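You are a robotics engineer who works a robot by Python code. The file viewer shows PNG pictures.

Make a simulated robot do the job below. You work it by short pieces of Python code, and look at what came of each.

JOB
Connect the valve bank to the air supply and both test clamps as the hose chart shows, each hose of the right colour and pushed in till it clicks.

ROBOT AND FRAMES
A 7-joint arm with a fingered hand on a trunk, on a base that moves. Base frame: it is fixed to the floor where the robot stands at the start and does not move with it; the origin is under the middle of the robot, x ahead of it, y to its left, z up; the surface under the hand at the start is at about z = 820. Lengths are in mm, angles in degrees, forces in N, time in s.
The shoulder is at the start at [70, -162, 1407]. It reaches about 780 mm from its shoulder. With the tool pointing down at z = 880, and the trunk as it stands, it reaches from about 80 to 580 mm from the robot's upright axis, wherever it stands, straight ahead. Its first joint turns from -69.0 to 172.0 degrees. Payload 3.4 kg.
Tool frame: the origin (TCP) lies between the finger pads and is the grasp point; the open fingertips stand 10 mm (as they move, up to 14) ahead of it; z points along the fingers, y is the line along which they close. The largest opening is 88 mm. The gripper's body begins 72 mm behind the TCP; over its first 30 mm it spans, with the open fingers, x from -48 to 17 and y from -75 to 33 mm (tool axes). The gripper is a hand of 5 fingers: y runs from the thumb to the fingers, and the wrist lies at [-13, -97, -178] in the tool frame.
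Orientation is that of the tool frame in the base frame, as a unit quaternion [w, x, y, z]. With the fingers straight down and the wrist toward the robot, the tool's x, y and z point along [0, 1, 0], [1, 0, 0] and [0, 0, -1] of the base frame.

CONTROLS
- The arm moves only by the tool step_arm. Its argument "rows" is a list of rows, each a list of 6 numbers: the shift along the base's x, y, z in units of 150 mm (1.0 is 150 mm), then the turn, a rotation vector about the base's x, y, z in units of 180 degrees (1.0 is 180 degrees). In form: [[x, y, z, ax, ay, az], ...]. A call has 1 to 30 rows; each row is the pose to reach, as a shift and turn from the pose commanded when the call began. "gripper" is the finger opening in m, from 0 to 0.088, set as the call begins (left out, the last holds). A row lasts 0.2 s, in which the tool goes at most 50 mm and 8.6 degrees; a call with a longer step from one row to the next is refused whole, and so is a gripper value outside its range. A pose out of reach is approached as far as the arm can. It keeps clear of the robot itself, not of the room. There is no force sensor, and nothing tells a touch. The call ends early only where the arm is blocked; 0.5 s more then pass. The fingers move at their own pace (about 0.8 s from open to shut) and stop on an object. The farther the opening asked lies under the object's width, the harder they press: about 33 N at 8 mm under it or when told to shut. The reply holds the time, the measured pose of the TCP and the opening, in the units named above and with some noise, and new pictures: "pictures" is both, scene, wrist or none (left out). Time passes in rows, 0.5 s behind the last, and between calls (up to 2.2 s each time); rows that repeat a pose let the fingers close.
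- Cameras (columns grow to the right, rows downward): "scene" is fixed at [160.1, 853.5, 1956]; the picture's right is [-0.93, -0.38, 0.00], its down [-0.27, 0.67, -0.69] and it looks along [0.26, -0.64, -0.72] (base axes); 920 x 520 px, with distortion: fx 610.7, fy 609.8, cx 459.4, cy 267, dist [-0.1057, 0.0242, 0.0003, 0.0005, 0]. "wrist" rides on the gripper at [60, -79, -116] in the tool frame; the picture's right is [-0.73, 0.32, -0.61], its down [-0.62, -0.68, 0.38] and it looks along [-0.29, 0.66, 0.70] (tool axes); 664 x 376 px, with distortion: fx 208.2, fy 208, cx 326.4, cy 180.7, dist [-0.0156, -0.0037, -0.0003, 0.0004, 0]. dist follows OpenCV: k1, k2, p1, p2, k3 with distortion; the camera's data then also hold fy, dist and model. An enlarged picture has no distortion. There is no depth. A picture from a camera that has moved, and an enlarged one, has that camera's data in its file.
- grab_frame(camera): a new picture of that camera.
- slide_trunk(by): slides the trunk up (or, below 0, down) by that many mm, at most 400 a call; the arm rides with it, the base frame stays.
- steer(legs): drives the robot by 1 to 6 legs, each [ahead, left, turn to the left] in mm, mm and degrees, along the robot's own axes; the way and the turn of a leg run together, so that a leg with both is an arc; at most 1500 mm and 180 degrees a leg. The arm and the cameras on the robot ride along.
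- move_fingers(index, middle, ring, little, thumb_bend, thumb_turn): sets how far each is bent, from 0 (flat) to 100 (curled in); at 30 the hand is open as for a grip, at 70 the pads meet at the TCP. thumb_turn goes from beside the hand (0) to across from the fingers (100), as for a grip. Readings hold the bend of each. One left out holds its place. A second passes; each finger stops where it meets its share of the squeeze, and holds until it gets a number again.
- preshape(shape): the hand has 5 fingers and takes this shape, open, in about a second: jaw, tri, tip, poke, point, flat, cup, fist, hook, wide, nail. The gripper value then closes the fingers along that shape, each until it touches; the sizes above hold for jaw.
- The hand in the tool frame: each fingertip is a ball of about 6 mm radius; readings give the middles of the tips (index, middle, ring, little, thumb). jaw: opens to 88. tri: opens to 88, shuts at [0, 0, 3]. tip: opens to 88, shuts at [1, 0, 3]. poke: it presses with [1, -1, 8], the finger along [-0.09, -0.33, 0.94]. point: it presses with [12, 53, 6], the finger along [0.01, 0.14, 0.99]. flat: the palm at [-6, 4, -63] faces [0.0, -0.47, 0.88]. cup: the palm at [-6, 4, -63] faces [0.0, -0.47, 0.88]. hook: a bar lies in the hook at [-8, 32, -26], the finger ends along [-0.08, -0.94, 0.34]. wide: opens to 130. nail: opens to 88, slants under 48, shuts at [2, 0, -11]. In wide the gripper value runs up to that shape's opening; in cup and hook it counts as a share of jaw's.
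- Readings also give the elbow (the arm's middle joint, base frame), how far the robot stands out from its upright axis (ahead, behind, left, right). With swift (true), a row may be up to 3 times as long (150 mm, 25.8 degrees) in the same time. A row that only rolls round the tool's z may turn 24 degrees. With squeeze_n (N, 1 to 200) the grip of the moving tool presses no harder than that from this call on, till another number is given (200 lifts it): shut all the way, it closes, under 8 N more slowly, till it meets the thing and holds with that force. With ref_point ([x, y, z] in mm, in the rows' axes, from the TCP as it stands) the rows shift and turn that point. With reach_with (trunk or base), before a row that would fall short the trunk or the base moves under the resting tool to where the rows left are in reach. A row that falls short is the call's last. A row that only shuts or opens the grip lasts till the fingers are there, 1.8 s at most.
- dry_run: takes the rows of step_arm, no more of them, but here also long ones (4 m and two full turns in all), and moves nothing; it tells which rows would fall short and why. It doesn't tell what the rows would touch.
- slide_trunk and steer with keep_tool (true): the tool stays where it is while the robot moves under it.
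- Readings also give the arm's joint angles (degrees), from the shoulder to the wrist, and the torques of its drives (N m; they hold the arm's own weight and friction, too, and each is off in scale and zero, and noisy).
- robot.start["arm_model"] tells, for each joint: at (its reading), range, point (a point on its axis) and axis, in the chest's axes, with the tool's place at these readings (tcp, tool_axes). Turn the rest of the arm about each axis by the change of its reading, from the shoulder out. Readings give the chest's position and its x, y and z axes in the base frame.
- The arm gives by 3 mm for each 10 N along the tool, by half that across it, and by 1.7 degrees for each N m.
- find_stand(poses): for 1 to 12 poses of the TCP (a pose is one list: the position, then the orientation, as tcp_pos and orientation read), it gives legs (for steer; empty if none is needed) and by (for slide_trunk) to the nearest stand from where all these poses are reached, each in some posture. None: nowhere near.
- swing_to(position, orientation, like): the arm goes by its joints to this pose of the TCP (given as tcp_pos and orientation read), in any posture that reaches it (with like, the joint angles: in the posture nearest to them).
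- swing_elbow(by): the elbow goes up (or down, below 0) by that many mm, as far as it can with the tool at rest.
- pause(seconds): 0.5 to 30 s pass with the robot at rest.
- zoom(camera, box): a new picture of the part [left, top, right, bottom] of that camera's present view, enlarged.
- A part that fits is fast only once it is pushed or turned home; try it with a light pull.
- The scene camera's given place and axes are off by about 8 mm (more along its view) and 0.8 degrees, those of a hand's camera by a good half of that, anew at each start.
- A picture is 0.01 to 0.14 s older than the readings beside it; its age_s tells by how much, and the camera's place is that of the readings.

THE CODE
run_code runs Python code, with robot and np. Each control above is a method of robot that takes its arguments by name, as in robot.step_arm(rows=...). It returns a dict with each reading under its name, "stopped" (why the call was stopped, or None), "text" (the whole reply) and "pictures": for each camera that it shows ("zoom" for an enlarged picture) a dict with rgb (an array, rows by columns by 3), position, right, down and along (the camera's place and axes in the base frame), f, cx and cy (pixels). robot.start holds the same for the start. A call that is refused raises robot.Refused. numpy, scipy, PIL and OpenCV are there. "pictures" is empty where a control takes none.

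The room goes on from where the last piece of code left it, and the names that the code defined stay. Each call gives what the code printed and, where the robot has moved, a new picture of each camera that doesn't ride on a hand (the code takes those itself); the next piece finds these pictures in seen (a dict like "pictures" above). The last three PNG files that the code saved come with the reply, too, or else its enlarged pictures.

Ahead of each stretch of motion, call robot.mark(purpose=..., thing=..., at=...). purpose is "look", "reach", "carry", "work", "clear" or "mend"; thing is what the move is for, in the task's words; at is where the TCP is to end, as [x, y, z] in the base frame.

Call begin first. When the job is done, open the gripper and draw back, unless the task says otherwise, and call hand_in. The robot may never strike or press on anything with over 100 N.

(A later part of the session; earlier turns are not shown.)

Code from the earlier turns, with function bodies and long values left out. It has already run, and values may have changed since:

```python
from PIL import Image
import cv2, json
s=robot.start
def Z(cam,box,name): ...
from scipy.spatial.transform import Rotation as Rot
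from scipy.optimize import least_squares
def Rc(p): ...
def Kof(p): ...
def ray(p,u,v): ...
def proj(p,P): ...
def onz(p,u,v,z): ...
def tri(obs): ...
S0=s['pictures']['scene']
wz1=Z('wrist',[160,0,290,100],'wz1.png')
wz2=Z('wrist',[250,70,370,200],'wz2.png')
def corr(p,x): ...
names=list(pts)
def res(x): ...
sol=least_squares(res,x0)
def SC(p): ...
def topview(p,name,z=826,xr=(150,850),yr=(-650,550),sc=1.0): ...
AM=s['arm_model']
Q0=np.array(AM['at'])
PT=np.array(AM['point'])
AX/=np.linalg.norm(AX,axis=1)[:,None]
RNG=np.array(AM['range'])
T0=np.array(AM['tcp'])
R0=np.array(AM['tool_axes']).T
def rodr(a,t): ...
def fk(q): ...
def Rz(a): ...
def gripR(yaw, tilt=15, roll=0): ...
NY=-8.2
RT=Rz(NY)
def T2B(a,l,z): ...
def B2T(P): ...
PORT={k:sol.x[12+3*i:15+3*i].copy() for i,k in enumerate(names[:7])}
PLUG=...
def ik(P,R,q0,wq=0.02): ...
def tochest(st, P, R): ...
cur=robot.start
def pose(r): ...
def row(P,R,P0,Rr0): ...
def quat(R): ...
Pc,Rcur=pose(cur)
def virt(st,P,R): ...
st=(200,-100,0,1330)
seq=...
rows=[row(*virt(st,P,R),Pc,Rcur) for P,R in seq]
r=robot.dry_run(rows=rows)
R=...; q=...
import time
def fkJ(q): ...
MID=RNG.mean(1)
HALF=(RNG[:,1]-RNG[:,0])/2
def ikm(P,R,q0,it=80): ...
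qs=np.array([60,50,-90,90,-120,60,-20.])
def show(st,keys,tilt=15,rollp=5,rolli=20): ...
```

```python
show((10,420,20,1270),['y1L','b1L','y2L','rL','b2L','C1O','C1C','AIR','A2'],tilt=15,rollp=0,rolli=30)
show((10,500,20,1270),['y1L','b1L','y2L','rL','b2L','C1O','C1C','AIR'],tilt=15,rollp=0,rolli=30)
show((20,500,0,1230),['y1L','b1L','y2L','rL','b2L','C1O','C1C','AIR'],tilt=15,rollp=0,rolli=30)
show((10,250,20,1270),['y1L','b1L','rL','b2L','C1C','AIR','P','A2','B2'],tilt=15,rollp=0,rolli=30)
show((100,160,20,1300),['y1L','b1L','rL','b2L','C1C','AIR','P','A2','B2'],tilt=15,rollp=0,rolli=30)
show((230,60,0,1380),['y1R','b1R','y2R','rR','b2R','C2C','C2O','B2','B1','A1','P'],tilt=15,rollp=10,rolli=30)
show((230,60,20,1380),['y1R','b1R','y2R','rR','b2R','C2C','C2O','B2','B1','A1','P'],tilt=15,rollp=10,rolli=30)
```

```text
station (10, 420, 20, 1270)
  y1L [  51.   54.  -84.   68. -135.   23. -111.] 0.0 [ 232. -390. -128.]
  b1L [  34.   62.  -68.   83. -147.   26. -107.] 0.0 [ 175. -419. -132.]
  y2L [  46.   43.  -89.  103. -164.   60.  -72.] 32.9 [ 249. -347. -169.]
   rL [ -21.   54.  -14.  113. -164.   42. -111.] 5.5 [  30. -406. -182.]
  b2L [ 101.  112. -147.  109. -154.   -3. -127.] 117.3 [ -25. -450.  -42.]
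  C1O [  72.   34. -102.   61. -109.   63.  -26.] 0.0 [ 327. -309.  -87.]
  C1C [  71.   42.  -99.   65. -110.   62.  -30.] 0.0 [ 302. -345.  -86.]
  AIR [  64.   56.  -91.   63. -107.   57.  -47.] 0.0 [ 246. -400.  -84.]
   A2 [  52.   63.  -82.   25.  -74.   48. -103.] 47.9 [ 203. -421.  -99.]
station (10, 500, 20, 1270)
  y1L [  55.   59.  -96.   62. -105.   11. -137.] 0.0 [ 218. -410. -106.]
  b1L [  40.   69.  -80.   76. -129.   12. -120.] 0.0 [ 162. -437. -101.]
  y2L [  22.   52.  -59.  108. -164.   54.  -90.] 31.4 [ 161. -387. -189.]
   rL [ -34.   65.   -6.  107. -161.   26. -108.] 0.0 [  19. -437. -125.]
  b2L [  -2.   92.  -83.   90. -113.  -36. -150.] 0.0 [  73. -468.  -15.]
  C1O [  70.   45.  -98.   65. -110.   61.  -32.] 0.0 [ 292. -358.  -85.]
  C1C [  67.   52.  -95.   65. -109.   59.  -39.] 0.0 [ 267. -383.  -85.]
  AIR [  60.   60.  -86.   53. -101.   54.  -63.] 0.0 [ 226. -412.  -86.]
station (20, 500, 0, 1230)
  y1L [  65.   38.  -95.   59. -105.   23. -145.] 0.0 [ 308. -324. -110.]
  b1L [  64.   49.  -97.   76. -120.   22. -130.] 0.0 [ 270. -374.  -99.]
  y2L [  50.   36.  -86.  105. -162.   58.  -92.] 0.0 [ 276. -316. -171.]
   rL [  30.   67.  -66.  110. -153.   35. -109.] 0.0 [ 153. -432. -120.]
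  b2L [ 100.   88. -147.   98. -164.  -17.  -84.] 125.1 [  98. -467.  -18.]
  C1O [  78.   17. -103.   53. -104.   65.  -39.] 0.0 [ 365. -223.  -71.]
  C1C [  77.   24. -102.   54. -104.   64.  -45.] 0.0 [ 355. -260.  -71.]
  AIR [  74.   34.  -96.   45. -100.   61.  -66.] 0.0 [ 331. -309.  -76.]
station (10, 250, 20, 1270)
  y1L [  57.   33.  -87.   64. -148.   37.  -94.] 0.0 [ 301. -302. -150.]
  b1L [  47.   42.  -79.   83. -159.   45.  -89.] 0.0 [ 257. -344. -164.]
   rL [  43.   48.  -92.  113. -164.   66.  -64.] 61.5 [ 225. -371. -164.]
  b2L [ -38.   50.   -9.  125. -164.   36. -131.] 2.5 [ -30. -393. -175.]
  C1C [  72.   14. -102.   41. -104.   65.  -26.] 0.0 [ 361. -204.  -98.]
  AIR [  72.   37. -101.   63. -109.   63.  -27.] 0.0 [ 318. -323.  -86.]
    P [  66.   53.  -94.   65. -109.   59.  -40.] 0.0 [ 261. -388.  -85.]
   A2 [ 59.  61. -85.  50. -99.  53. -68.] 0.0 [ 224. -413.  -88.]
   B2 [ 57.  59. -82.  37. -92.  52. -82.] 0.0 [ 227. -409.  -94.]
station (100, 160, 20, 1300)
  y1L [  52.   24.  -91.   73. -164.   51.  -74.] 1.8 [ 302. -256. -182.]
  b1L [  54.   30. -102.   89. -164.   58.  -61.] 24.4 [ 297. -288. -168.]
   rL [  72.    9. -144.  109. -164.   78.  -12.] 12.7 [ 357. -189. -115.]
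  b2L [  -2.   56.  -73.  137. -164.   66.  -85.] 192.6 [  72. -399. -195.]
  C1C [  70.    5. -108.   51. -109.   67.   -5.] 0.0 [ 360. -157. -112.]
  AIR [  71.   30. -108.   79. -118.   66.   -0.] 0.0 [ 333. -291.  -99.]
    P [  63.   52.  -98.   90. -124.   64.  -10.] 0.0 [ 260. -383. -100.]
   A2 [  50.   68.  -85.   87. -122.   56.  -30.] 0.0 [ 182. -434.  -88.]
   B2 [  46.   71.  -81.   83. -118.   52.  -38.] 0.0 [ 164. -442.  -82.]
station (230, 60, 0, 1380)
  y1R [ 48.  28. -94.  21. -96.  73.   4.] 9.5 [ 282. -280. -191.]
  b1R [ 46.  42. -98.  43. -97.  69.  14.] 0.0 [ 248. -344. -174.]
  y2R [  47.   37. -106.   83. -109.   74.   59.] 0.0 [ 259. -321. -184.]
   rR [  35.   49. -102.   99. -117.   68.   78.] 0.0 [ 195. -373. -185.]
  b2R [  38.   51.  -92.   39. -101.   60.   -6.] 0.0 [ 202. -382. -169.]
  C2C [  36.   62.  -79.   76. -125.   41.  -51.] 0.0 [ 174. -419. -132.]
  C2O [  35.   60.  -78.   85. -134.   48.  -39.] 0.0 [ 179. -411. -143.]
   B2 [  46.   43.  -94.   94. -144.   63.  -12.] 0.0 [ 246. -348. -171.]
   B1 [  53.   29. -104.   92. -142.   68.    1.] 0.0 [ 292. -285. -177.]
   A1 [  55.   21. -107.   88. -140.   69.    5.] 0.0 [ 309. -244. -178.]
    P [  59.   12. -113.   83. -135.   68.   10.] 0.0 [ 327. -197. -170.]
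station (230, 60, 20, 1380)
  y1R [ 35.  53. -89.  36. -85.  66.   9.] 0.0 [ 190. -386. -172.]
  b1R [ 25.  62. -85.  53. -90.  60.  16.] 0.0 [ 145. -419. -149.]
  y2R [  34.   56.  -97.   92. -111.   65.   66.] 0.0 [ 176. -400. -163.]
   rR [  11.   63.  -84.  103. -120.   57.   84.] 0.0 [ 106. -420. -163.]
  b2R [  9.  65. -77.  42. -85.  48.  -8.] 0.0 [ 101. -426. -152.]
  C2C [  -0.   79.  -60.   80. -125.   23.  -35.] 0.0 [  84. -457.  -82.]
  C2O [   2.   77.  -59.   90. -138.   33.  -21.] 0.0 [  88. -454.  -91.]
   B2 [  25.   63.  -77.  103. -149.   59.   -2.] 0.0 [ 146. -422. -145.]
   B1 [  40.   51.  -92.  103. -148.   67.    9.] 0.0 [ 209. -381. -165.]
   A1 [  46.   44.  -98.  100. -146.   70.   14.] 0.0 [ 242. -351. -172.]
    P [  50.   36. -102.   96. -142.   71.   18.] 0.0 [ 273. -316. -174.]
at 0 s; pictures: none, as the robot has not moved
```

```python
LOG=[]
def upd(r,quiet=False):
    global cur
    cur=r; LOG.append({k:v for k,v in r.items() if k!='pictures'})
    if not quiet:
        P,R=pose(r)
        print('t',r['time_s'],'stop',r['stopped'],'tcpT',B2T(P),'w',r['width'],'q',np.array(r['joint angles']).round(0),'base',r['robot x, y, heading'],'chestz',r['chest position'][2])
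    return r
def go_station(a,l,h):
    x,y,hd=cur['robot x, y, heading']; tgt=T2B(a,l,0); dh=h+NY-hd
    d=Rz(hd).T@(tgt-[x,y,0])
    th=np.radians(dh)
    if abs(th)>1e-3:
        V=np.array([[np.sin(th),-(1-np.cos(th))],[1-np.cos(th),np.sin(th)]])/th; d2=np.linalg.solve(V,d[:2])
    else: d2=d[:2]
    return [float(d2[0]),float(d2[1]),float(dh)]
print(onz(SC(S0),830,445,0), onz(SC(S0),795,390,250))
for st in [(0,520,20,1260),(0,540,15,1250)]:
    show(st,['y2L','C1O','b2L','C1C'],tilt=15,rollp=0,rolli=30)
print(go_station(0,530,18))
```

```text
[-676.7  -571.18    0.  ] [-453.12 -561.65  250.  ]
station (0, 520, 20, 1260)
  y2L [  21.   55.  -57.  108. -164.   51.  -92.] 16.9 [ 155. -399. -176.]
  C1O [  70.   47.  -97.   63. -108.   61.  -37.] 0.0 [ 288. -364.  -81.]
  b2L [  -5.   93.  -80.   86. -119.  -38. -142.] 0.0 [  75. -468.   -9.]
  C1C [  68.   53.  -94.   62. -107.   59.  -44.] 0.0 [ 265. -386.  -80.]
station (0, 540, 15, 1250)
  y2L [  30.   55.  -66.  107. -164.   50.  -93.] 3.5 [ 180. -397. -164.]
  C1O [  73.   42.  -98.   60. -107.   62.  -41.] 0.0 [ 307. -343.  -78.]
  b2L [  -2.   94.  -74.   84. -135.  -33. -130.] 0.0 [  78. -468.   -8.]
  C1C [  71.   47.  -95.   58. -105.   60.  -48.] 0.0 [ 287. -366.  -78.]
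[115.48294435605864, 516.7201477095621, 9.9]
at 0 s; pictures: none, as the robot has not moved
```

```python
def plugpose(k,dz=0,tilt=15,roll=0): return np.array(PLUG[k][0])+[0,0,dz],gripR(PLUG[k][1],tilt,roll)
def portpose(k,back=22,dz=0,tilt=15,roll=30): return PORT[k]-T2B(back,0,-dz),gripR(NY,tilt,roll)
def dry(st,seq):
    Pc,Rcur=pose(cur)
    if st is None: rows=[row(P,R,Pc,Rcur) for P,R in seq]
    else:
        H=np.array(cur['chest axes']).T; rows=[]
        for P,R in seq:
            p,r=tochest(st,P,R); rows.append(row(H@p+np.array(cur['chest position']),H@r,Pc,Rcur))
    r=robot.dry_run(rows=rows); return r['text'].split('\n')[0]
for st in [(0,580,5,1230),(10,560,0,1220),(0,600,15,1240),(0,560,8,1200)]:
    show(st,['y2L','C1O','b2L','C1C'],tilt=15,rollp=0,rolli=30)
    seq=[plugpose('y2L',120),plugpose('y2L'),plugpose('y2L',60),portpose('C1O',90,20),portpose('C1O'),portpose('C1O',60,100),plugpose('b2L',100),plugpose('b2L'),plugpose('b2L',80),portpose('C1C',90,20),portpose('C1C')]
    print(dry(st,seq))
```

```text
station (0, 580, 5, 1230)
  y2L [  43.   52.  -76.  106. -157.   47. -101.] 0.0 [ 219. -385. -150.]
  C1O [  76.   31.  -99.   50. -103.   63.  -51.] 0.0 [ 341. -291.  -72.]
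  b2L [  21.   89.  -78.   78. -164.  -33.  -95.] 59.3 [  88. -467.  -25.]
  C1C [  75.   35.  -96.   47. -101.   61.  -59.] 0.0 [ 329. -312.  -74.]
would fall short: row 7, 8, 9, 10 (row 7: joint 7 at its end (1 is at the shoulder); short by 76.0 mm and 22.0 degrees; another posture of the arm reaches the last pose; with reach_with the robot looks for a place from which the rows are in reach)
station (10, 560, 0, 1220)
  y2L [  49.   45.  -81.  106. -157.   52.  -99.] 0.0 [ 252. -356. -154.]
  C1O [  78.   23. -101.   50. -102.   64.  -48.] 0.0 [ 358. -253.  -67.]
  b2L [ -26.   67.    7.   82.  -68.   48. -172.] 199.1 [  45. -444. -117.]
  C1C [  77.   28.  -99.   49. -102.   63.  -55.] 0.0 [ 348. -280.  -68.]
would fall short: row 7, 8, 9, 10 (row 7: joint 7 at its end (1 is at the shoulder); short by 63.0 mm and 19.0 degrees; another posture of the arm reaches the last pose; with reach_with the robot looks for a place from which the rows are in reach)
station (0, 600, 15, 1240)
  y2L [  24.   64.  -60.  108. -160.   42.  -97.] 0.0 [ 148. -426. -136.]
  C1O [  72.   48.  -95.   60. -105.   61.  -49.] 0.0 [ 285. -370.  -72.]
  b2L [  -6.   91.  -73.   69. -144.  -45. -119.] 0.0 [  77. -468.  -19.]
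  C1C [  70.   52.  -92.   55. -102.   59.  -59.] 0.0 [ 269. -385.  -74.]
would fall short: row 7, 8, 9, 10 (row 7: joint 7 at its end (1 is at the shoulder); short by 95.0 mm and 28.0 degrees; another posture of the arm reaches the last pose; with reach_with the robot looks for a place from which the rows are in reach)
station (0, 560, 8, 1200)
  y2L [  45.   55.  -76.  112. -156.   53.  -97.] 0.0 [ 218. -396. -134.]
  C1O [  80.   36. -101.   59. -102.   66.  -45.] 0.0 [ 333. -316.  -50.]
  b2L [ -20.  101.  -48.   89. -148.  -31. -116.] 0.0 [ 101. -466.   29.]
  C1C [  79.   41.  -99.   57. -102.   65.  -52.] 0.0 [ 316. -341.  -52.]
would fall short: row 7, 8, 9, 10 (row 7: joint 7 at its end (1 is at the shoulder); short by 67.0 mm and 20.0 degrees; another posture of the arm reaches the last pose; with reach_with the robot looks for a place from which the rows are in reach)
at 0 s; pictures: scene
```

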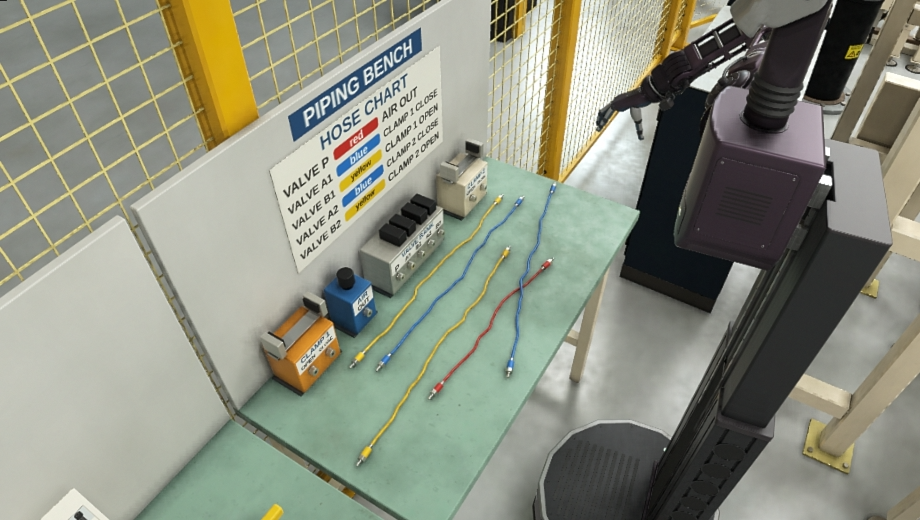

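```python
seq=[plugpose('y2L',120),plugpose('y2L'),plugpose('y2L',60),portpose('C1O',90,20),portpose('C1O',15),portpose('C1O',60,100),plugpose('b2L',100),plugpose('b2L'),plugpose('b2L',80),portpose('C1C',90,20),portpose('C1C',15)]
t=time.time()
for a in (-40,0):
  for l in (460,520,580):
    for h in (15,30,45):
      for z in (1220,1300):
        if time.time()-t>100: break
        print((a,l,h,z),dry((a,l,h,z),seq)[:120])
```

```text
(-40, 460, 15, 1220) would fall short: row 7, 8, 9, 10 (row 7: joint 7 at its end (1 is at the shoulder); short by 26.0 mm and 8.0 degrees; a
(-40, 460, 15, 1300) would fall short: row 2, 5, 10, 11 (row 2: joint 5 at its end (1 is at the shoulder); short by 22.0 mm and 0.0 degrees; 
(-40, 460, 30, 1220) every row is in reach
(-40, 460, 30, 1300) would fall short: row 2, 3, 10, 11 (row 2: joint 5 at its end (1 is at the shoulder); short by 56.0 mm and 0.0 degrees; 
(-40, 460, 45, 1220) every row is in reach
(-40, 460, 45, 1300) would fall short: row 1, 2, 3, 8, 9, 10, 11 (row 1: joint 5 at its end (1 is at the shoulder); short by 19.0 mm and 6.0 
(-40, 520, 15, 1220) would fall short: row 7, 8, 9, 10 (row 7: joint 7 at its end (1 is at the shoulder); short by 53.0 mm and 16.0 degrees; 
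(-40, 520, 15, 1300) would fall short: row 5, 7, 8, 9, 10, 11 (row 5: the arm is stretched; short by 14.0 mm and 0.0 degrees; the last pose i
(-40, 520, 30, 1220) would fall short: row 7, 8, 9, 10 (row 7: joint 7 at its end (1 is at the shoulder); short by 70.0 mm and 21.0 degrees; 
(-40, 520, 30, 1300) would fall short: row 10, 11 (row 10: joint 1, 7 at its end (1 is at the shoulder); short by 86.0 mm and 31.0 degrees; a
(-40, 520, 45, 1220) would fall short: row 2, 3, 7, 8, 9, 10 (row 2: joint 3, 5 at its end (1 is at the shoulder); short by 42.0 mm and 0.0 d
(-40, 520, 45, 1300) would fall short: row 2, 3, 4, 8, 9, 10 (row 2: joint 3, 5 at its end (1 is at the shoulder); short by 121.0 mm and 0.0 
(-40, 580, 15, 1220) would fall short: row 7, 8, 9, 10 (row 7: joint 7 at its end (1 is at the shoulder); short by 81.0 mm and 24.0 degrees; 
(-40, 580, 15, 1300) would fall short: row 5, 7, 8, 9, 10, 11 (row 5: the arm is stretched; short by 15.0 mm and 0.0 degrees; the last pose i
(-40, 580, 30, 1220) would fall short: row 7, 8, 9, 10 (row 7: joint 7 at its end (1 is at the shoulder); short by 94.0 mm and 28.0 degrees; 
(-40, 580, 30, 1300) every row is in reach
(-40, 580, 45, 1220) would fall short: row 7, 8, 9, 10 (row 7: joint 2, 7 at its end (1 is at the shoulder); short by 113.0 mm and 33.0 degre
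(-40, 580, 45, 1300) would fall short: row 2, 3, 4, 5, 6, 7, 8, 9, 10, 11 (row 2: joint 2, 3 at its end (1 is at the shoulder); short by 69.0
(0, 460, 15, 1220) would fall short: row 7, 8, 9, 10, 11 (row 7: joint 7 at its end (1 is at the shoulder); short by 27.0 mm and 8.0 degree
(0, 460, 15, 1300) would fall short: row 2, 3, 10 (row 2: joint 5 at its end (1 is at the shoulder); short by 73.0 mm and 0.0 degrees; anot
(0, 460, 30, 1220) would fall short: row 2 (row 2: joint 5 at its end (1 is at the shoulder); short by 20.0 mm and 0.0 degrees; another pos
(0, 460, 30, 1300) would fall short: row 2, 3, 4, 8, 10, 11 (row 2: joint 5 at its end (1 is at the shoulder); short by 101.0 mm and 0.0 de
(0, 460, 45, 1220) would fall short: row 2, 8 (row 2: joint 5 at its end (1 is at the shoulder); short by 71.0 mm and 1.0 degrees; another 
(0, 460, 45, 1300) would fall short: row 1, 2, 3, 4, 8, 9, 10, 11 (row 1: joint 3, 5 at its end (1 is at the shoulder); short by 35.0 mm an
(0, 520, 15, 1220) would fall short: row 7, 8, 9, 10 (row 7: joint 7 at its end (1 is at the shoulder); short by 57.0 mm and 17.0 degrees; 
(0, 520, 15, 1300) would fall short: row 2, 3 (row 2: joint 5 at its end (1 is at the shoulder); short by 48.0 mm and 0.0 degrees; another 
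(0, 520, 30, 1220) every row is in reach
(0, 520, 30, 1300) would fall short: row 8, 9 (row 8: joint 3, 5 at its end (1 is at the shoulder); short by 71.0 mm and 0.0 degrees; anoth
(0, 520, 45, 1220) would fall short: row 2, 3, 8 (row 2: joint 3, 5 at its end (1 is at the shoulder); short by 56.0 mm and 0.0 degrees; an
(0, 520, 45, 1300) would fall short: row 1, 2, 3, 4, 7, 8, 9, 10 (row 1: joint 3, 5 at its end (1 is at the shoulder); short by 12.0 mm and
(0, 580, 15, 1220) would fall short: row 7, 8, 9, 10 (row 7: joint 7 at its end (1 is at the shoulder); short by 82.0 mm and 24.0 degrees; 
(0, 580, 15, 1300) would fall short: row 10, 11 (row 10: joint 1, 7 at its end (1 is at the shoulder); short by 135.0 mm and 48.0 degrees; 
(0, 580, 30, 1220) would fall short: row 2 (row 2: joint 5 at its end (1 is at the shoulder); short by 58.0 mm and 0.0 degrees; another pos
(0, 580, 30, 1300) would fall short: row 1, 2, 3, 4, 10, 11 (row 1: joint 3, 5 at its end (1 is at the shoulder); short by 18.0 mm and 4.0 
(0, 580, 45, 1220) would fall short: row 7, 8, 9, 10 (row 7: joint 2, 7 at its end (1 is at the shoulder); short by 125.0 mm and 37.0 degre
(0, 580, 45, 1300) would fall short: row 2, 3, 4, 5, 6, 7, 8, 9, 10, 11 (row 2: joint 2, 3 at its end (1 is at the shoulder); short by 80.0
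at 0 s; pictures: scene
```

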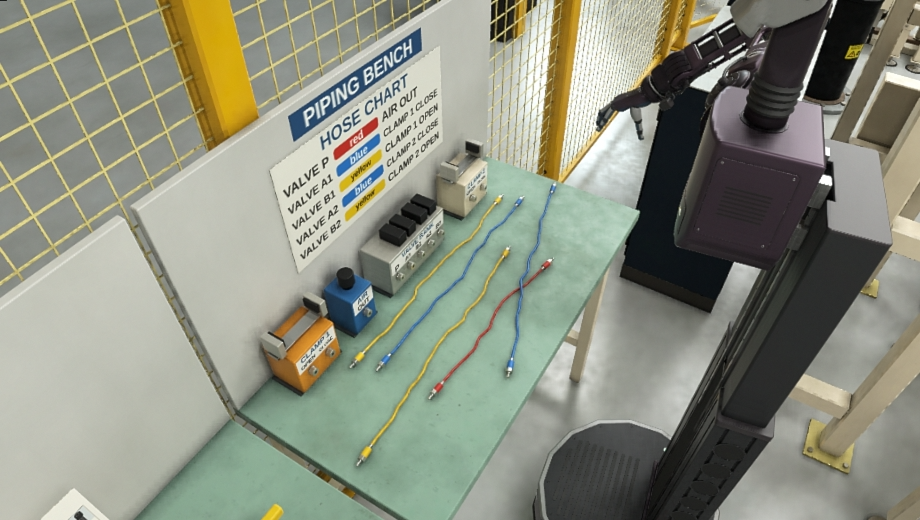

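```python
t=time.time()
for a in (-50,-20):
  for l in (400,440,480):
    for h in (25,35):
      for z in (1150,1200):
        if time.time()-t>100: break
        print((a,l,h,z),dry((a,l,h,z),seq)[:120])
show((-35,450,33,1180),['y2L','C1O','b2L','C1C','y1L','b1L','rL','AIR','A2','B2'],tilt=15,rollp=0,rolli=30)
```

```text
(-50, 400, 25, 1150) would fall short: row 7, 8, 9 (row 7: joint 7 at its end (1 is at the shoulder); short by 6.0 mm and 2.0 degrees; anothe
(-50, 400, 25, 1200) would fall short: row 7, 8 (row 7: joint 7 at its end (1 is at the shoulder); short by 7.0 mm and 2.0 degrees; another p
(-50, 400, 35, 1150) would fall short: row 7, 8, 9 (row 7: joint 2, 7 at its end (1 is at the shoulder); short by 18.0 mm and 6.0 degrees; an
(-50, 400, 35, 1200) would fall short: row 7, 8, 9 (row 7: joint 7 at its end (1 is at the shoulder); short by 21.0 mm and 6.0 degrees; anoth
(-50, 440, 25, 1150) would fall short: row 7, 8, 9, 10 (row 7: joint 7 at its end (1 is at the shoulder); short by 24.0 mm and 7.0 degrees; a
(-50, 440, 25, 1200) would fall short: row 7, 8, 9, 10 (row 7: joint 7 at its end (1 is at the shoulder); short by 27.0 mm and 8.0 degrees; a
(-50, 440, 35, 1150) would fall short: row 7, 8, 9, 10 (row 7: joint 2, 7 at its end (1 is at the shoulder); short by 35.0 mm and 10.0 degree
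(-50, 440, 35, 1200) would fall short: row 7, 8, 9, 10 (row 7: joint 7 at its end (1 is at the shoulder); short by 40.0 mm and 12.0 degrees; 
(-50, 480, 25, 1150) would fall short: row 7, 8, 9, 10 (row 7: joint 7 at its end (1 is at the shoulder); short by 41.0 mm and 12.0 degrees; 
(-50, 480, 25, 1200) would fall short: row 7, 8, 9, 10 (row 7: joint 7 at its end (1 is at the shoulder); short by 46.0 mm and 13.0 degrees; 
(-50, 480, 35, 1150) would fall short: row 7, 8, 9, 10 (row 7: joint 3, 6 at its end (1 is at the shoulder); short by 303.0 mm and 90.0 degre
(-50, 480, 35, 1200) would fall short: row 7, 8, 9, 10 (row 7: joint 7 at its end (1 is at the shoulder); short by 56.0 mm and 16.0 degrees; 
(-20, 400, 25, 1150) would fall short: row 7, 8, 9 (row 7: joint 7 at its end (1 is at the shoulder); short by 9.0 mm and 3.0 degrees; anothe
(-20, 400, 25, 1200) every row is in reach
(-20, 400, 35, 1150) would fall short: row 7, 8, 9 (row 7: joint 3, 6 at its end (1 is at the shoulder); short by 274.0 mm and 81.0 degrees; 
(-20, 400, 35, 1200) every row is in reach
(-20, 440, 25, 1150) would fall short: row 7, 8, 9, 10 (row 7: joint 7 at its end (1 is at the shoulder); short by 27.0 mm and 8.0 degrees; a
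(-20, 440, 25, 1200) would fall short: row 7, 8, 9, 10 (row 7: joint 7 at its end (1 is at the shoulder); short by 29.0 mm and 9.0 degrees; a
(-20, 440, 35, 1150) would fall short: row 7, 8, 9, 10 (row 7: joint 3, 6 at its end (1 is at the shoulder); short by 308.0 mm and 91.0 degre
(-20, 440, 35, 1200) would fall short: row 7, 8, 9, 10 (row 7: joint 7 at its end (1 is at the shoulder); short by 43.0 mm and 13.0 degrees; 
(-20, 480, 25, 1150) would fall short: row 7, 8, 9, 10 (row 7: joint 7 at its end (1 is at the shoulder); short by 43.0 mm and 13.0 degrees; 
(-20, 480, 25, 1200) would fall short: row 7, 8, 9, 10 (row 7: joint 7 at its end (1 is at the shoulder); short by 48.0 mm and 14.0 degrees; 
(-20, 480, 35, 1150) would fall short: row 7, 8, 9, 10 (row 7: joint 3, 6 at its end (1 is at the shoulder); short by 334.0 mm and 99.0 degre
(-20, 480, 35, 1200) would fall short: row 7, 8, 9, 10 (row 7: joint 7 at its end (1 is at the shoulder); short by 60.0 mm and 18.0 degrees; 
station (-35, 450, 33, 1180)
  y2L [  40.   69.  -71.  117. -159.   60.  -77.] 0.0 [ 167. -436.  -98.]
  C1O [  80.   58.  -98.   69. -104.   70.  -33.] 0.0 [ 254. -406.  -36.]
  b2L [   7.  109. -100.  107. -101.  -42. -153.] 0.0 [  57. -459.   76.]
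  C1C [  77.   65.  -95.   70. -104.   69.  -39.] 0.0 [ 222. -427.  -36.]
  y1L [  53.   77.  -82.   74. -109.   23. -130.] 0.0 [ 152. -452.  -55.]
  b1L [  33.   86.  -68.   88. -124.   19. -114.] 0.0 [ 105. -465.  -32.]
   rL [  91.  107. -134.  120. -164.   30.  -81.] 3.4 [   3. -460.  -20.]
  AIR [ 67.  76. -84.  61. -99.  64. -60.] 0.0 [ 167. -451.  -37.]
   A2 [  44.   76.  -47.   20.  -92.   69. -110.] 93.8 [ 151. -452.  -55.]
   B2 [  60.   81. -122.   22.  -19.   44. -129.] 99.3 [ 124. -460.  -48.]
at 0 s; pictures: scene
```

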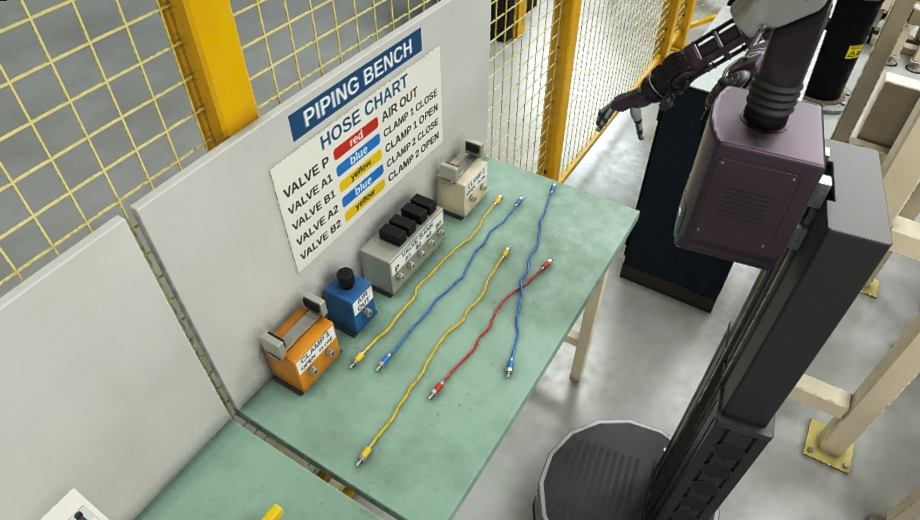

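```python
def task(pk,port,roll=30): return [plugpose(pk,100),plugpose(pk),plugpose(pk,70),portpose(port,90,20,roll=roll),portpose(port,15,roll=roll),portpose(port,50,90,roll=roll)]
for st in [(-10,480,15,1190),(-10,440,20,1170),(-20,400,25,1180),(-10,500,10,1200)]:
    print(st,dry(st,task('y2L','C1O'))[:120]); show(st,['y2L','C1O'],rollp=0,rolli=30)
for st in [(-10,300,28,1180),(-10,330,28,1160),(-20,280,28,1160),(0,280,20,1160),(-10,260,35,1160)]:
    print(st,dry(st,task('b2L','C1C')+task('y1L','B2')+task('b1L','A2')+task('rL','AIR'))[:150])
    show(st,['b2L','C1C','y1L','B2','rL'],rollp=0,rolli=30)
```

```text
(-10, 480, 15, 1190) every row is in reach
station (-10, 480, 15, 1190)
  y2L [  51.   51.  -81.  113. -158.   61.  -85.] 0.0 [ 241. -381. -131.]
  C1O [  82.   36. -103.   63. -102.   68.  -35.] 0.0 [ 332. -320.  -41.]
(-10, 440, 20, 1170) every row is in reach
station (-10, 440, 20, 1170)
  y2L [  57.   52.  -86.  116. -157.   67.  -78.] 0.0 [ 251. -384. -113.]
  C1O [  85.   40. -103.   68. -102.   72.  -30.] 0.0 [ 323. -336.  -29.]
(-20, 400, 25, 1180) every row is in reach
station (-20, 400, 25, 1180)
  y2L [  58.   50.  -87.  113. -158.   67.  -74.] 0.0 [ 256. -378. -115.]
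  C1O [  83.   40. -102.   64. -102.   71.  -28.] 0.0 [ 321. -337.  -36.]
(-10, 500, 10, 1200) every row is in reach
station (-10, 500, 10, 1200)
  y2L [  51.   48.  -82.  110. -158.   58.  -90.] 0.0 [ 252. -367. -140.]
  C1O [  81.   30. -102.   56. -102.   67.  -40.] 0.0 [ 347. -289.  -51.]
(-10, 300, 28, 1180) would fall short: row 1, 3, 4 (row 1: joint 4 at its end (1 is at the shoulder); short by 23.0 mm and 3.0 degrees; another posture of the arm reaches 
station (-10, 300, 28, 1180)
  b2L [  94.  118. -144.  136. -164.   24. -111.] 0.0 [ -59. -438.  -32.]
  C1C [  83.   40. -103.   67. -103.   73.  -22.] 0.0 [ 322. -336.  -35.]
  y1L [  60.   57.  -83.   84. -139.   43.  -99.] 0.0 [ 238. -403.  -90.]
   B2 [ 63.  70. -80.  26. -84.  62. -98.] 0.0 [ 190. -439.  -53.]
   rL [  27.   72.  -64.  130. -164.   65.  -73.] 15.0 [ 136. -444. -100.]
(-10, 330, 28, 1160) would fall short: row 1, 4, 11 (row 1: joint 4 at its end (1 is at the shoulder); short by 6.0 mm and 1.0 degrees; another posture of the arm reaches 
station (-10, 330, 28, 1160)
  b2L [  79.  120. -130.  135. -159.   17. -113.] 0.0 [ -67. -436.    8.]
  C1C [  85.   46. -102.   72. -103.   74.  -23.] 0.0 [ 305. -360.  -24.]
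  y1L [  61.   63.  -82.   87. -135.   42. -103.] 0.0 [ 219. -420.  -76.]
   B2 [  65.   71.  -75.   21.  -87.   65. -104.] 9.5 [ 190. -440.  -47.]
   rL [  25.   80.  -62.  133. -164.   60.  -72.] 5.0 [ 116. -458.  -64.]
(-20, 280, 28, 1160) would fall short: row 1, 2, 3, 4 (row 1: joint 4 at its end (1 is at the shoulder); short by 36.0 mm and 4.0 degrees; another posture of the arm reach
station (-20, 280, 28, 1160)
  b2L [  92.  114. -139.  139. -164.   29. -105.] 0.2 [ -38. -448.  -24.]
  C1C [  85.   36. -102.   62. -101.   75.  -24.] 0.0 [ 335. -318.  -26.]
  y1L [  66.   55.  -86.   82. -135.   45. -100.] 0.0 [ 255. -395.  -79.]
   B2 [ 69.  72. -83.  33. -88.  64. -92.] 0.0 [ 187. -443.  -40.]
   rL [  40.   70.  -73.  131. -162.   68.  -73.] 0.0 [ 160. -440.  -92.]
(0, 280, 20, 1160) would fall short: row 1, 2, 3, 4 (row 1: joint 4 at its end (1 is at the shoulder); short by 64.0 mm and 5.0 degrees; another posture of the arm reach
station (0, 280, 20, 1160)
  b2L [  70.   98. -122.  142. -164.   34.  -85.] 59.9 [  47. -467.   -6.]
  C1C [  86.   25. -104.   60. -100.   75.  -23.] 0.0 [ 360. -266.  -26.]
  y1L [  69.   45.  -90.   82. -137.   47.  -98.] 0.0 [ 292. -358.  -84.]
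   B2 [ 74.  67. -87.  43. -93.  65. -84.] 0.0 [ 210. -433.  -38.]
   rL [  47.   61.  -79.  131. -163.   73.  -76.] 0.0 [ 203. -414. -115.]
(-10, 260, 35, 1160) would fall short: row 1, 2, 3, 4, 20 (row 1: joint 4 at its end (1 is at the shoulder); short by 54.0 mm and 8.0 degrees; another posture of the arm r
station (-10, 260, 35, 1160)
  b2L [  94.  126. -143.  143. -164.   31. -110.] 0.1 [ -96. -418.  -35.]
  C1C [  85.   46. -101.   70. -103.   76.  -18.] 0.0 [ 305. -360.  -25.]
  y1L [  60.   63.  -80.   89. -139.   47.  -94.] 0.0 [ 215. -421.  -78.]
   B2 [ 48.  86. -69.  49. -86.  61. -83.] 0.0 [ 113. -465.  -23.]
   rL [  33.   75.  -69.  135. -164.   71.  -65.] 8.2 [ 136. -450.  -81.]
at 0 s; pictures: scene
```

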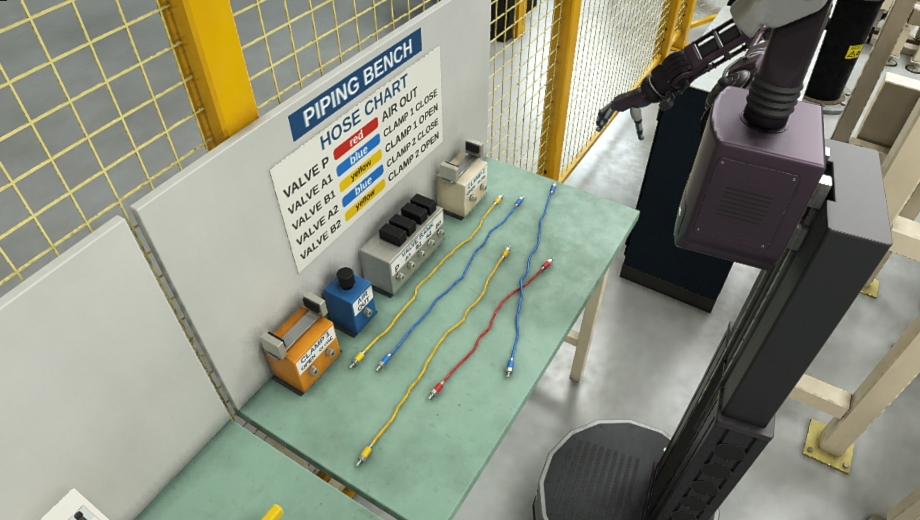

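```python
robot.mark(purpose='reach',thing='yellow hose, plug for CLAMP 1 OPEN',at=[557,403,830])
leg=go_station(-22,405,29); print(leg)
r=upd(robot.steer(legs=[leg]))
r=upd(robot.slide_trunk(by=float(1198-cur['chest position'][2])))
WA=robot.grab_frame(camera='wrist')['pictures']['wrist']
Image.fromarray(WA['rgb']).resize((1328,752),Image.LANCZOS).save('w0.png')
print(r['text'])
```

```text
[104.2255350206757, 393.31698958325, 20.900000000000002]
t 3.0 stop None tcpT [ 430.84  163.82 1137.5 ] w 87.8 q [  42.  116.  -84.  126. -130.   13. -137.] base [30.5, 401.6, 20.8] chestz 1408.2
t 6.1 stop None tcpT [429.86 164.29 927.  ] w 87.8 q [  42.  117.  -84.  126. -130.   13. -137.] base [30.4, 401.7, 20.8] chestz 1197.1
time_s: 6.1
tcp_pos: [448.9, 101.3, 927.0]
orientation: [-0.002, 0.568, 0.823, 0.0]
width: 87.8
shape: jaw
bend: [30.0, 30.0, 30.0, 30.0, 30.0, 97.0]
fingertips: [[4.9, 49.4, 2.0], [-8.6, 50.0, 2.9], [-22.8, 50.8, -0.1], [-36.9, 47.7, -16.6], [0.7, -49.7, 0.8]]
joint angles: [41.5, 116.6, -83.6, 125.6, -129.5, 13.2, -136.9]
joint torques: [0.64, 8.28, 3.49, 0.36, -0.07, -0.31, -0.06]
elbow: [186.7, -24.9, 1283.6]
trunk travel left (down, up): [-683.0, 257.0]
robot x, y, heading: [30.4, 401.7, 20.8]
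stands out: [350.0, 261.0, 261.0, 522.0]
chest position: [30.9, 396.6, 1197.1]
chest axes: [[0.9356, 0.353, 0.0006], [-0.353, 0.9356, 0.0024], [0.0003, -0.0025, 1.0]]
at 6 s; pictures: scene, w0.png
```

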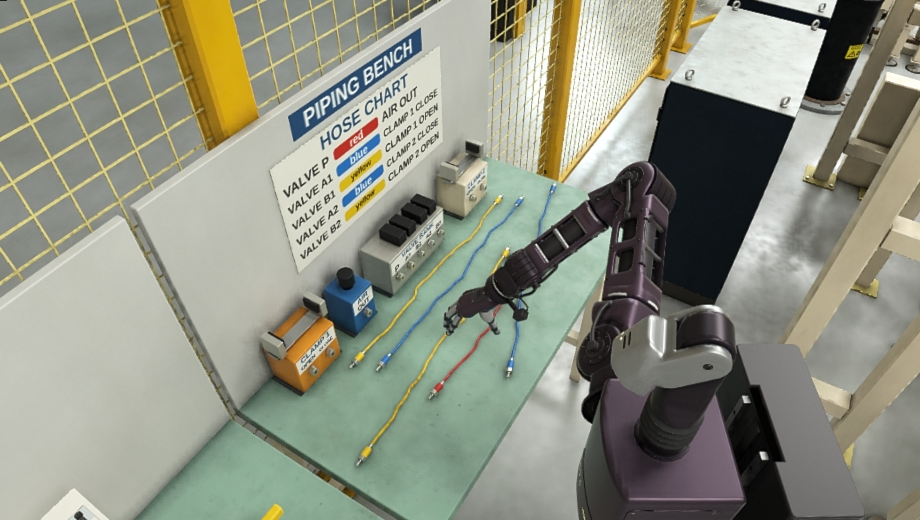

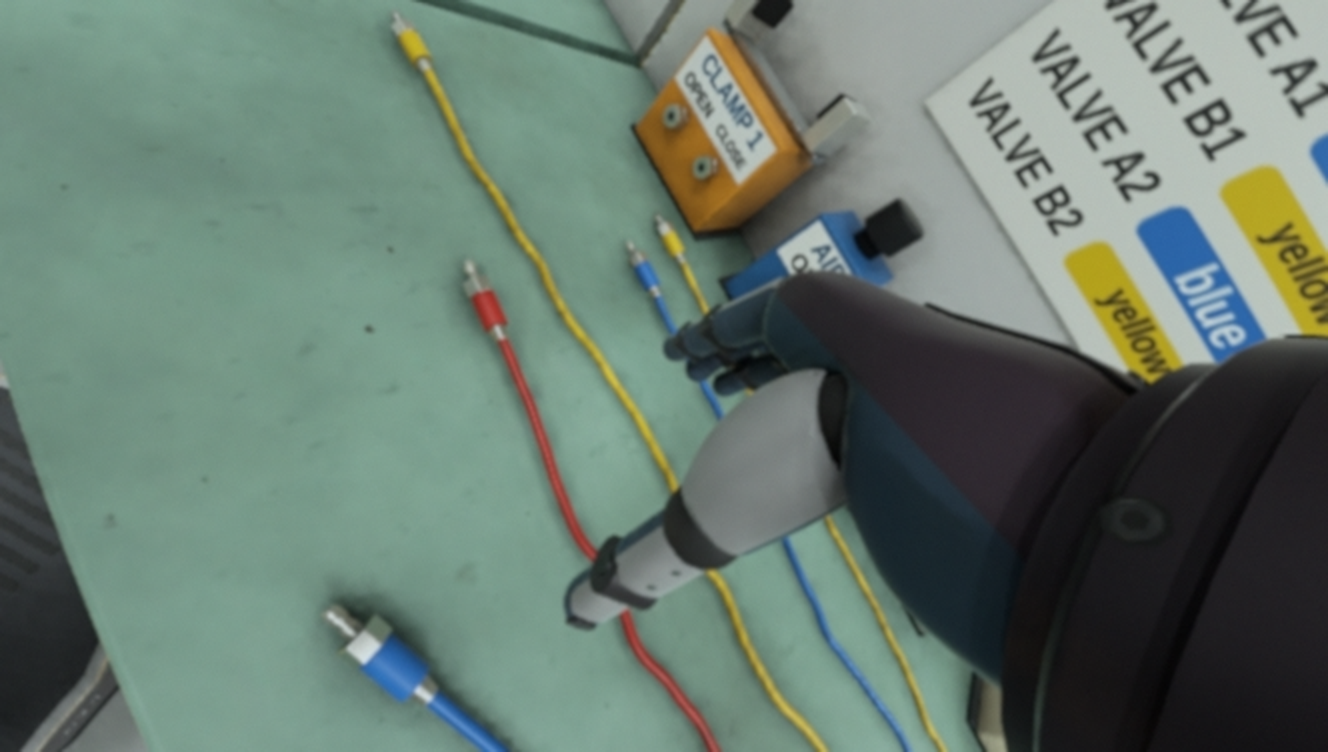

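```python
def zoomat(cam,P,mag=6,base=None):
    b=base if base is not None else (S0 if cam=='scene' else robot.grab_frame(camera='wrist')['pictures']['wrist'])
    u,v=proj(b,P); H,W=b['rgb'].shape[:2]; w=W/mag/2;h=H/mag/2
    u=np.clip(u,w,W-w);v=np.clip(v,h,H-h)
    return robot.zoom(camera=cam,box=[float(u-w),float(v-h),float(u+w),float(v+h)])['pictures']['zoom']
def sheet(ims,name,cols=2):
    ims=[i['rgb'] if isinstance(i,dict) else i for i in ims]
    h=max(i.shape[0] for i in ims);w=max(i.shape[1] for i in ims);n=len(ims);rows=(n+cols-1)//cols
    o=np.zeros((h*rows,w*cols,3),np.uint8)
    for k,i in enumerate(ims): o[k//cols*h:k//cols*h+i.shape[0],k%cols*w:k%cols*w+i.shape[1]]=i
    Image.fromarray(o).save(name)
for i in range(4):
    g=robot.grab_frame(camera='wrist'); p=g['pictures']['wrist']; print(p['position'],list(p['right']),list(p['along']),list(g.keys()) if i==0 else '')
A_b2=zoomat('wrist',PLUG['b2L'][0]);A_r=zoomat('wrist',PLUG['rL'][0]);A_y2=zoomat('wrist',PLUG['y2L'][0]);A_c1=zoomat('wrist',(PORT['C1O']+PORT['C1C'])/2)
sheet([A_b2,A_r,A_y2,A_c1],'a.png')
print([ (p['f'],p['rgb'].shape) for p in (A_b2,A_r,A_y2,A_c1)])
```

```text
[ 355.2  129.3 1044.2] [np.float64(0.5592), np.float64(-0.5667), np.float64(0.6051)] [np.float64(0.7175), np.float64(-0.0349), np.float64(-0.6958)] ['stopped', 'text', 'taken', 'pictures']
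[ 355.2  129.3 1044.2] [np.float64(0.5592), np.float64(-0.5667), np.float64(0.6051)] [np.float64(0.7175), np.float64(-0.0349), np.float64(-0.6958)] 
[ 355.2  129.3 1044.2] [np.float64(0.5592), np.float64(-0.5667), np.float64(0.6051)] [np.float64(0.7175), np.float64(-0.0349), np.float64(-0.6958)] 
[ 355.2  129.3 1044.2] [np.float64(0.5592), np.float64(-0.5667), np.float64(0.6051)] [np.float64(0.7175), np.float64(-0.0349), np.float64(-0.6958)] 
[(1136.8, (377, 664, 3)), (1232.7, (377, 664, 3)), (1148.7, (377, 664, 3)), (1226.0, (377, 664, 3))]
at 6 s; pictures: a.png
```

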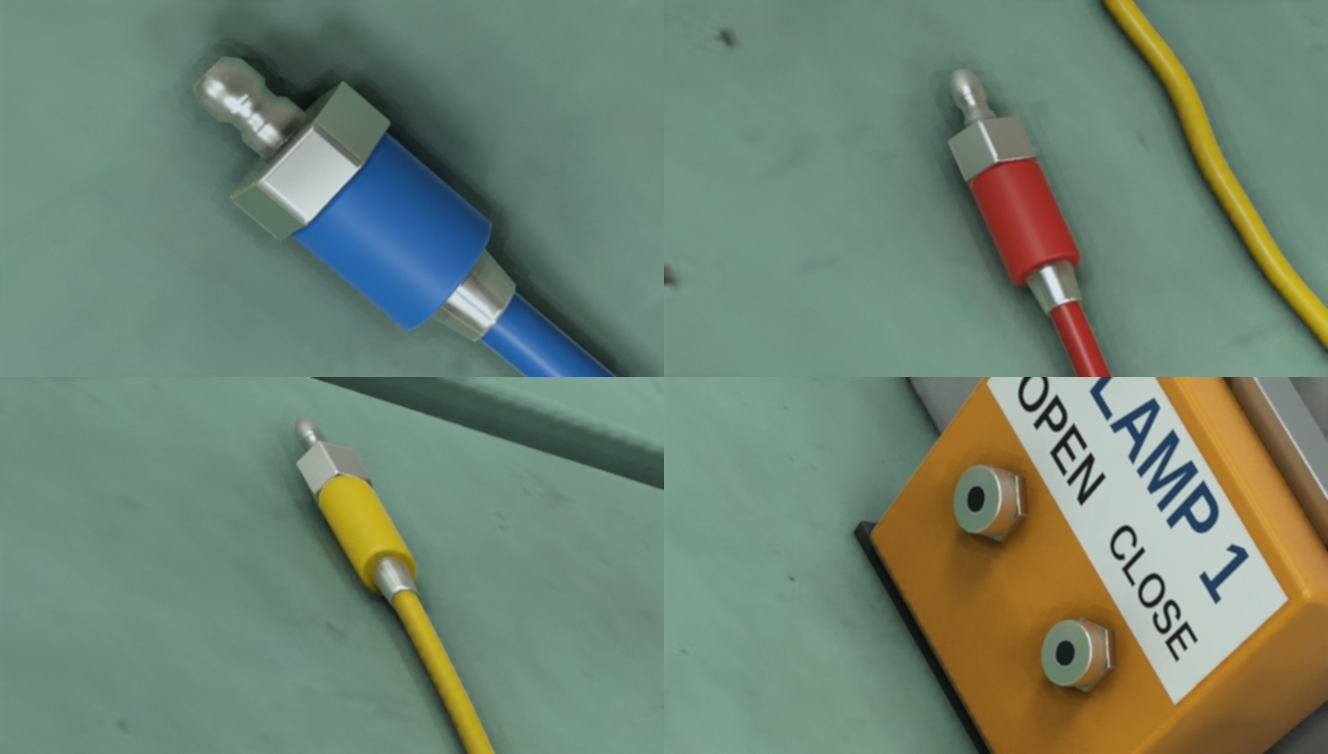

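```python
from scipy import ndimage as ndi
def hole(p,uv,rad,frac=0.5,seed=4):
    g=cv2.GaussianBlur(p['rgb'].astype(np.float32).mean(2),(0,0),0.8)
    H,W=g.shape;yy,xx=np.mgrid[:H,:W];d=np.hypot(xx-uv[0],yy-uv[1])
    gi=np.where(d<seed,g,999);i=np.unravel_index(gi.argmin(),g.shape);lo=g[i]
    hi=np.percentile(g[d<rad],70);m=(g<lo+frac*(hi-lo))&(d<rad*1.3)
    lab,n=ndi.label(m);m=ndi.binary_fill_holes(lab==lab[i])
    return np.array([xx[m].mean(),yy[m].mean()]),m
def crop(p,uv,h=60,sc=2,marks=()):
    M=np.array([[sc,0,-sc*(uv[0]-h)],[0,sc,-sc*(uv[1]-h)]],float)
    im=cv2.warpAffine(p['rgb'],M,(int(2*h*sc),int(2*h*sc)),flags=cv2.INTER_CUBIC)
    for m in marks:
        q=M@np.r_[m,1]; cv2.circle(im,(int(round(q[0]*8)),int(round(q[1]*8))),8,(255,0,255),-1,cv2.LINE_AA,3)
    return im
OBS=[]  # (name, pic, u, v, sigma, stop id)
ims=[]
SZ={}
for k in PORT:
    p=zoomat('scene',PORT[k]); SZ[k]=p; uv=proj(SC(p),PORT[k]); c,m=hole(p,uv,13,seed=5); print(k,c-uv,m.sum()); ims.append(crop(p,c,40,3,[c]))
    OBS.append((k,p,c[0],c[1],0.7,'S'))
for k,p,uv,rad,sid in [('C1O',A_c1,(312,122),20,'A'),('C1C',A_c1,(401,276),20,'A'),('P',wz1,(187,59),8,'0'),('A1',wz1,(243,118),8,'0'),('B1',wz1,(299,177),8,'0'),('A2',wz1,(351,233),8,'0'),('B2',wz1,(402,286),8,'0'),('C2O',wz2,(271,162),7,'0'),('C2C',wz2,(315,210),7,'0')]:
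    c,m=hole(p,uv,rad,seed=2); print(k,c-uv,m.sum()); ims.append(crop(p,c,40,3,[c])); OBS.append((k,p,c[0],c[1],0.7,sid))
sheet(ims,'a.png',5)
```

```text
P [ 5.77 -3.14] 94
A1 [ 5.46 -1.89] 93
B1 [4.76 0.31] 86
A2 [7.46 0.11] 93
B2 [1.59 4.47] 515
C2O [3.71 1.2 ] 72
C2C [3.51 1.88] 66
C1O [-0.13 -0.36] 137
C1C [ 0.32 -0.26] 124
AIR [1.82 0.24] 112
C1O [-0.59 -0.27] 333
C1C [-0.38 -0.35] 355
P [ 1.38 -1.29] 63
A1 [ 0.98 -0.26] 58
B1 [-1.44 -0.98] 59
A2 [-1.29 -0.64] 55
B2 [-2.04  0.9 ] 50
C2O [0.04 0.71] 24
C2C [-0.14  0.14] 21
at 6 s; pictures: a.png
```

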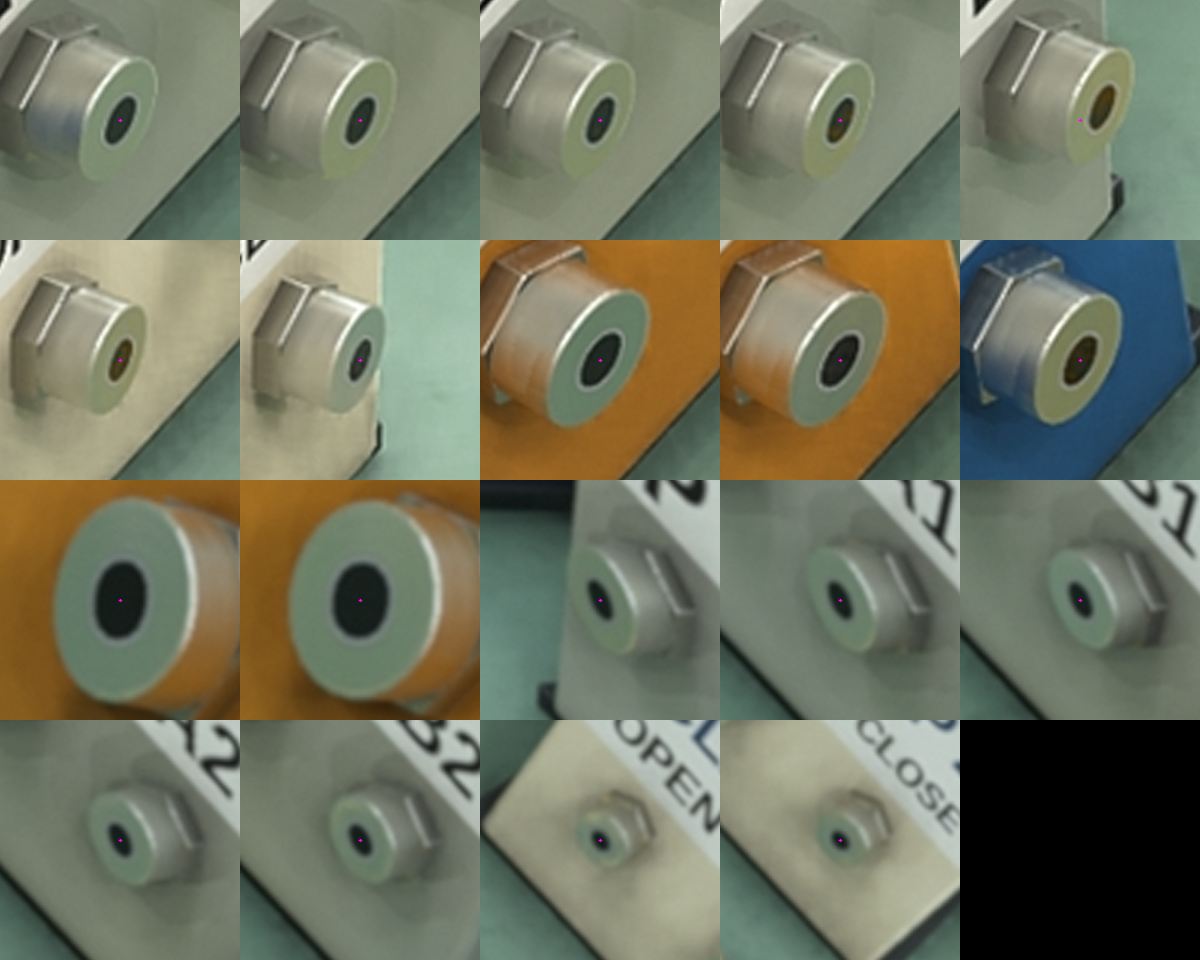

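```python
for i,o in enumerate(OBS):
    if o[0]=='B2' and o[5]=='S': OBS[i]=('B2',o[1],o[2]+7.4,o[3]-4.6,0.8,'S')
ims=[]
for j,(u,v) in enumerate([(369,328),(390,249),(205,479),(64,187)]):
    P=onz(WA,u/2-.25,v/2-.25,820); pw=zoomat('wrist',P); c,m=hole(pw,proj(pw,P),25,seed=12)
    P=onz(pw,*c,820); ps=zoomat('scene',P); uv=proj(SC(ps),P); c2,m2=hole(ps,uv,14,seed=14)
    print(j,P,c2-uv,m.sum(),m2.sum()); ims+= [crop(pw,c,60,2,[c]),crop(ps,c2,40,3,[c2])]
    OBS+= [('spot%d'%j,pw,c[0],c[1],1.5,'A'),('spot%d'%j,ps,c2[0],c2[1],1.0,'S')]
sheet(ims,'a.png',4)
SP={k:zoomat('scene',PLUG[k][0]) for k in PLUG}
sheet([crop(SP[k],proj(SC(SP[k]),PLUG[k][0]),100,2) for k in PLUG],'b.png',4)
```

```text
0 [430.76 216.16 820.  ] [-5.19 15.23] 287 37
1 [464.09 255.25 820.  ] [-12.24  -0.35] 139 165
2 [351.58 182.57 820.  ] [-1.04 12.24] 174 183
3 [364.28 314.68 820.  ] [ 1.95 11.95] 165 225
at 6 s; pictures: a.png, b.png
```

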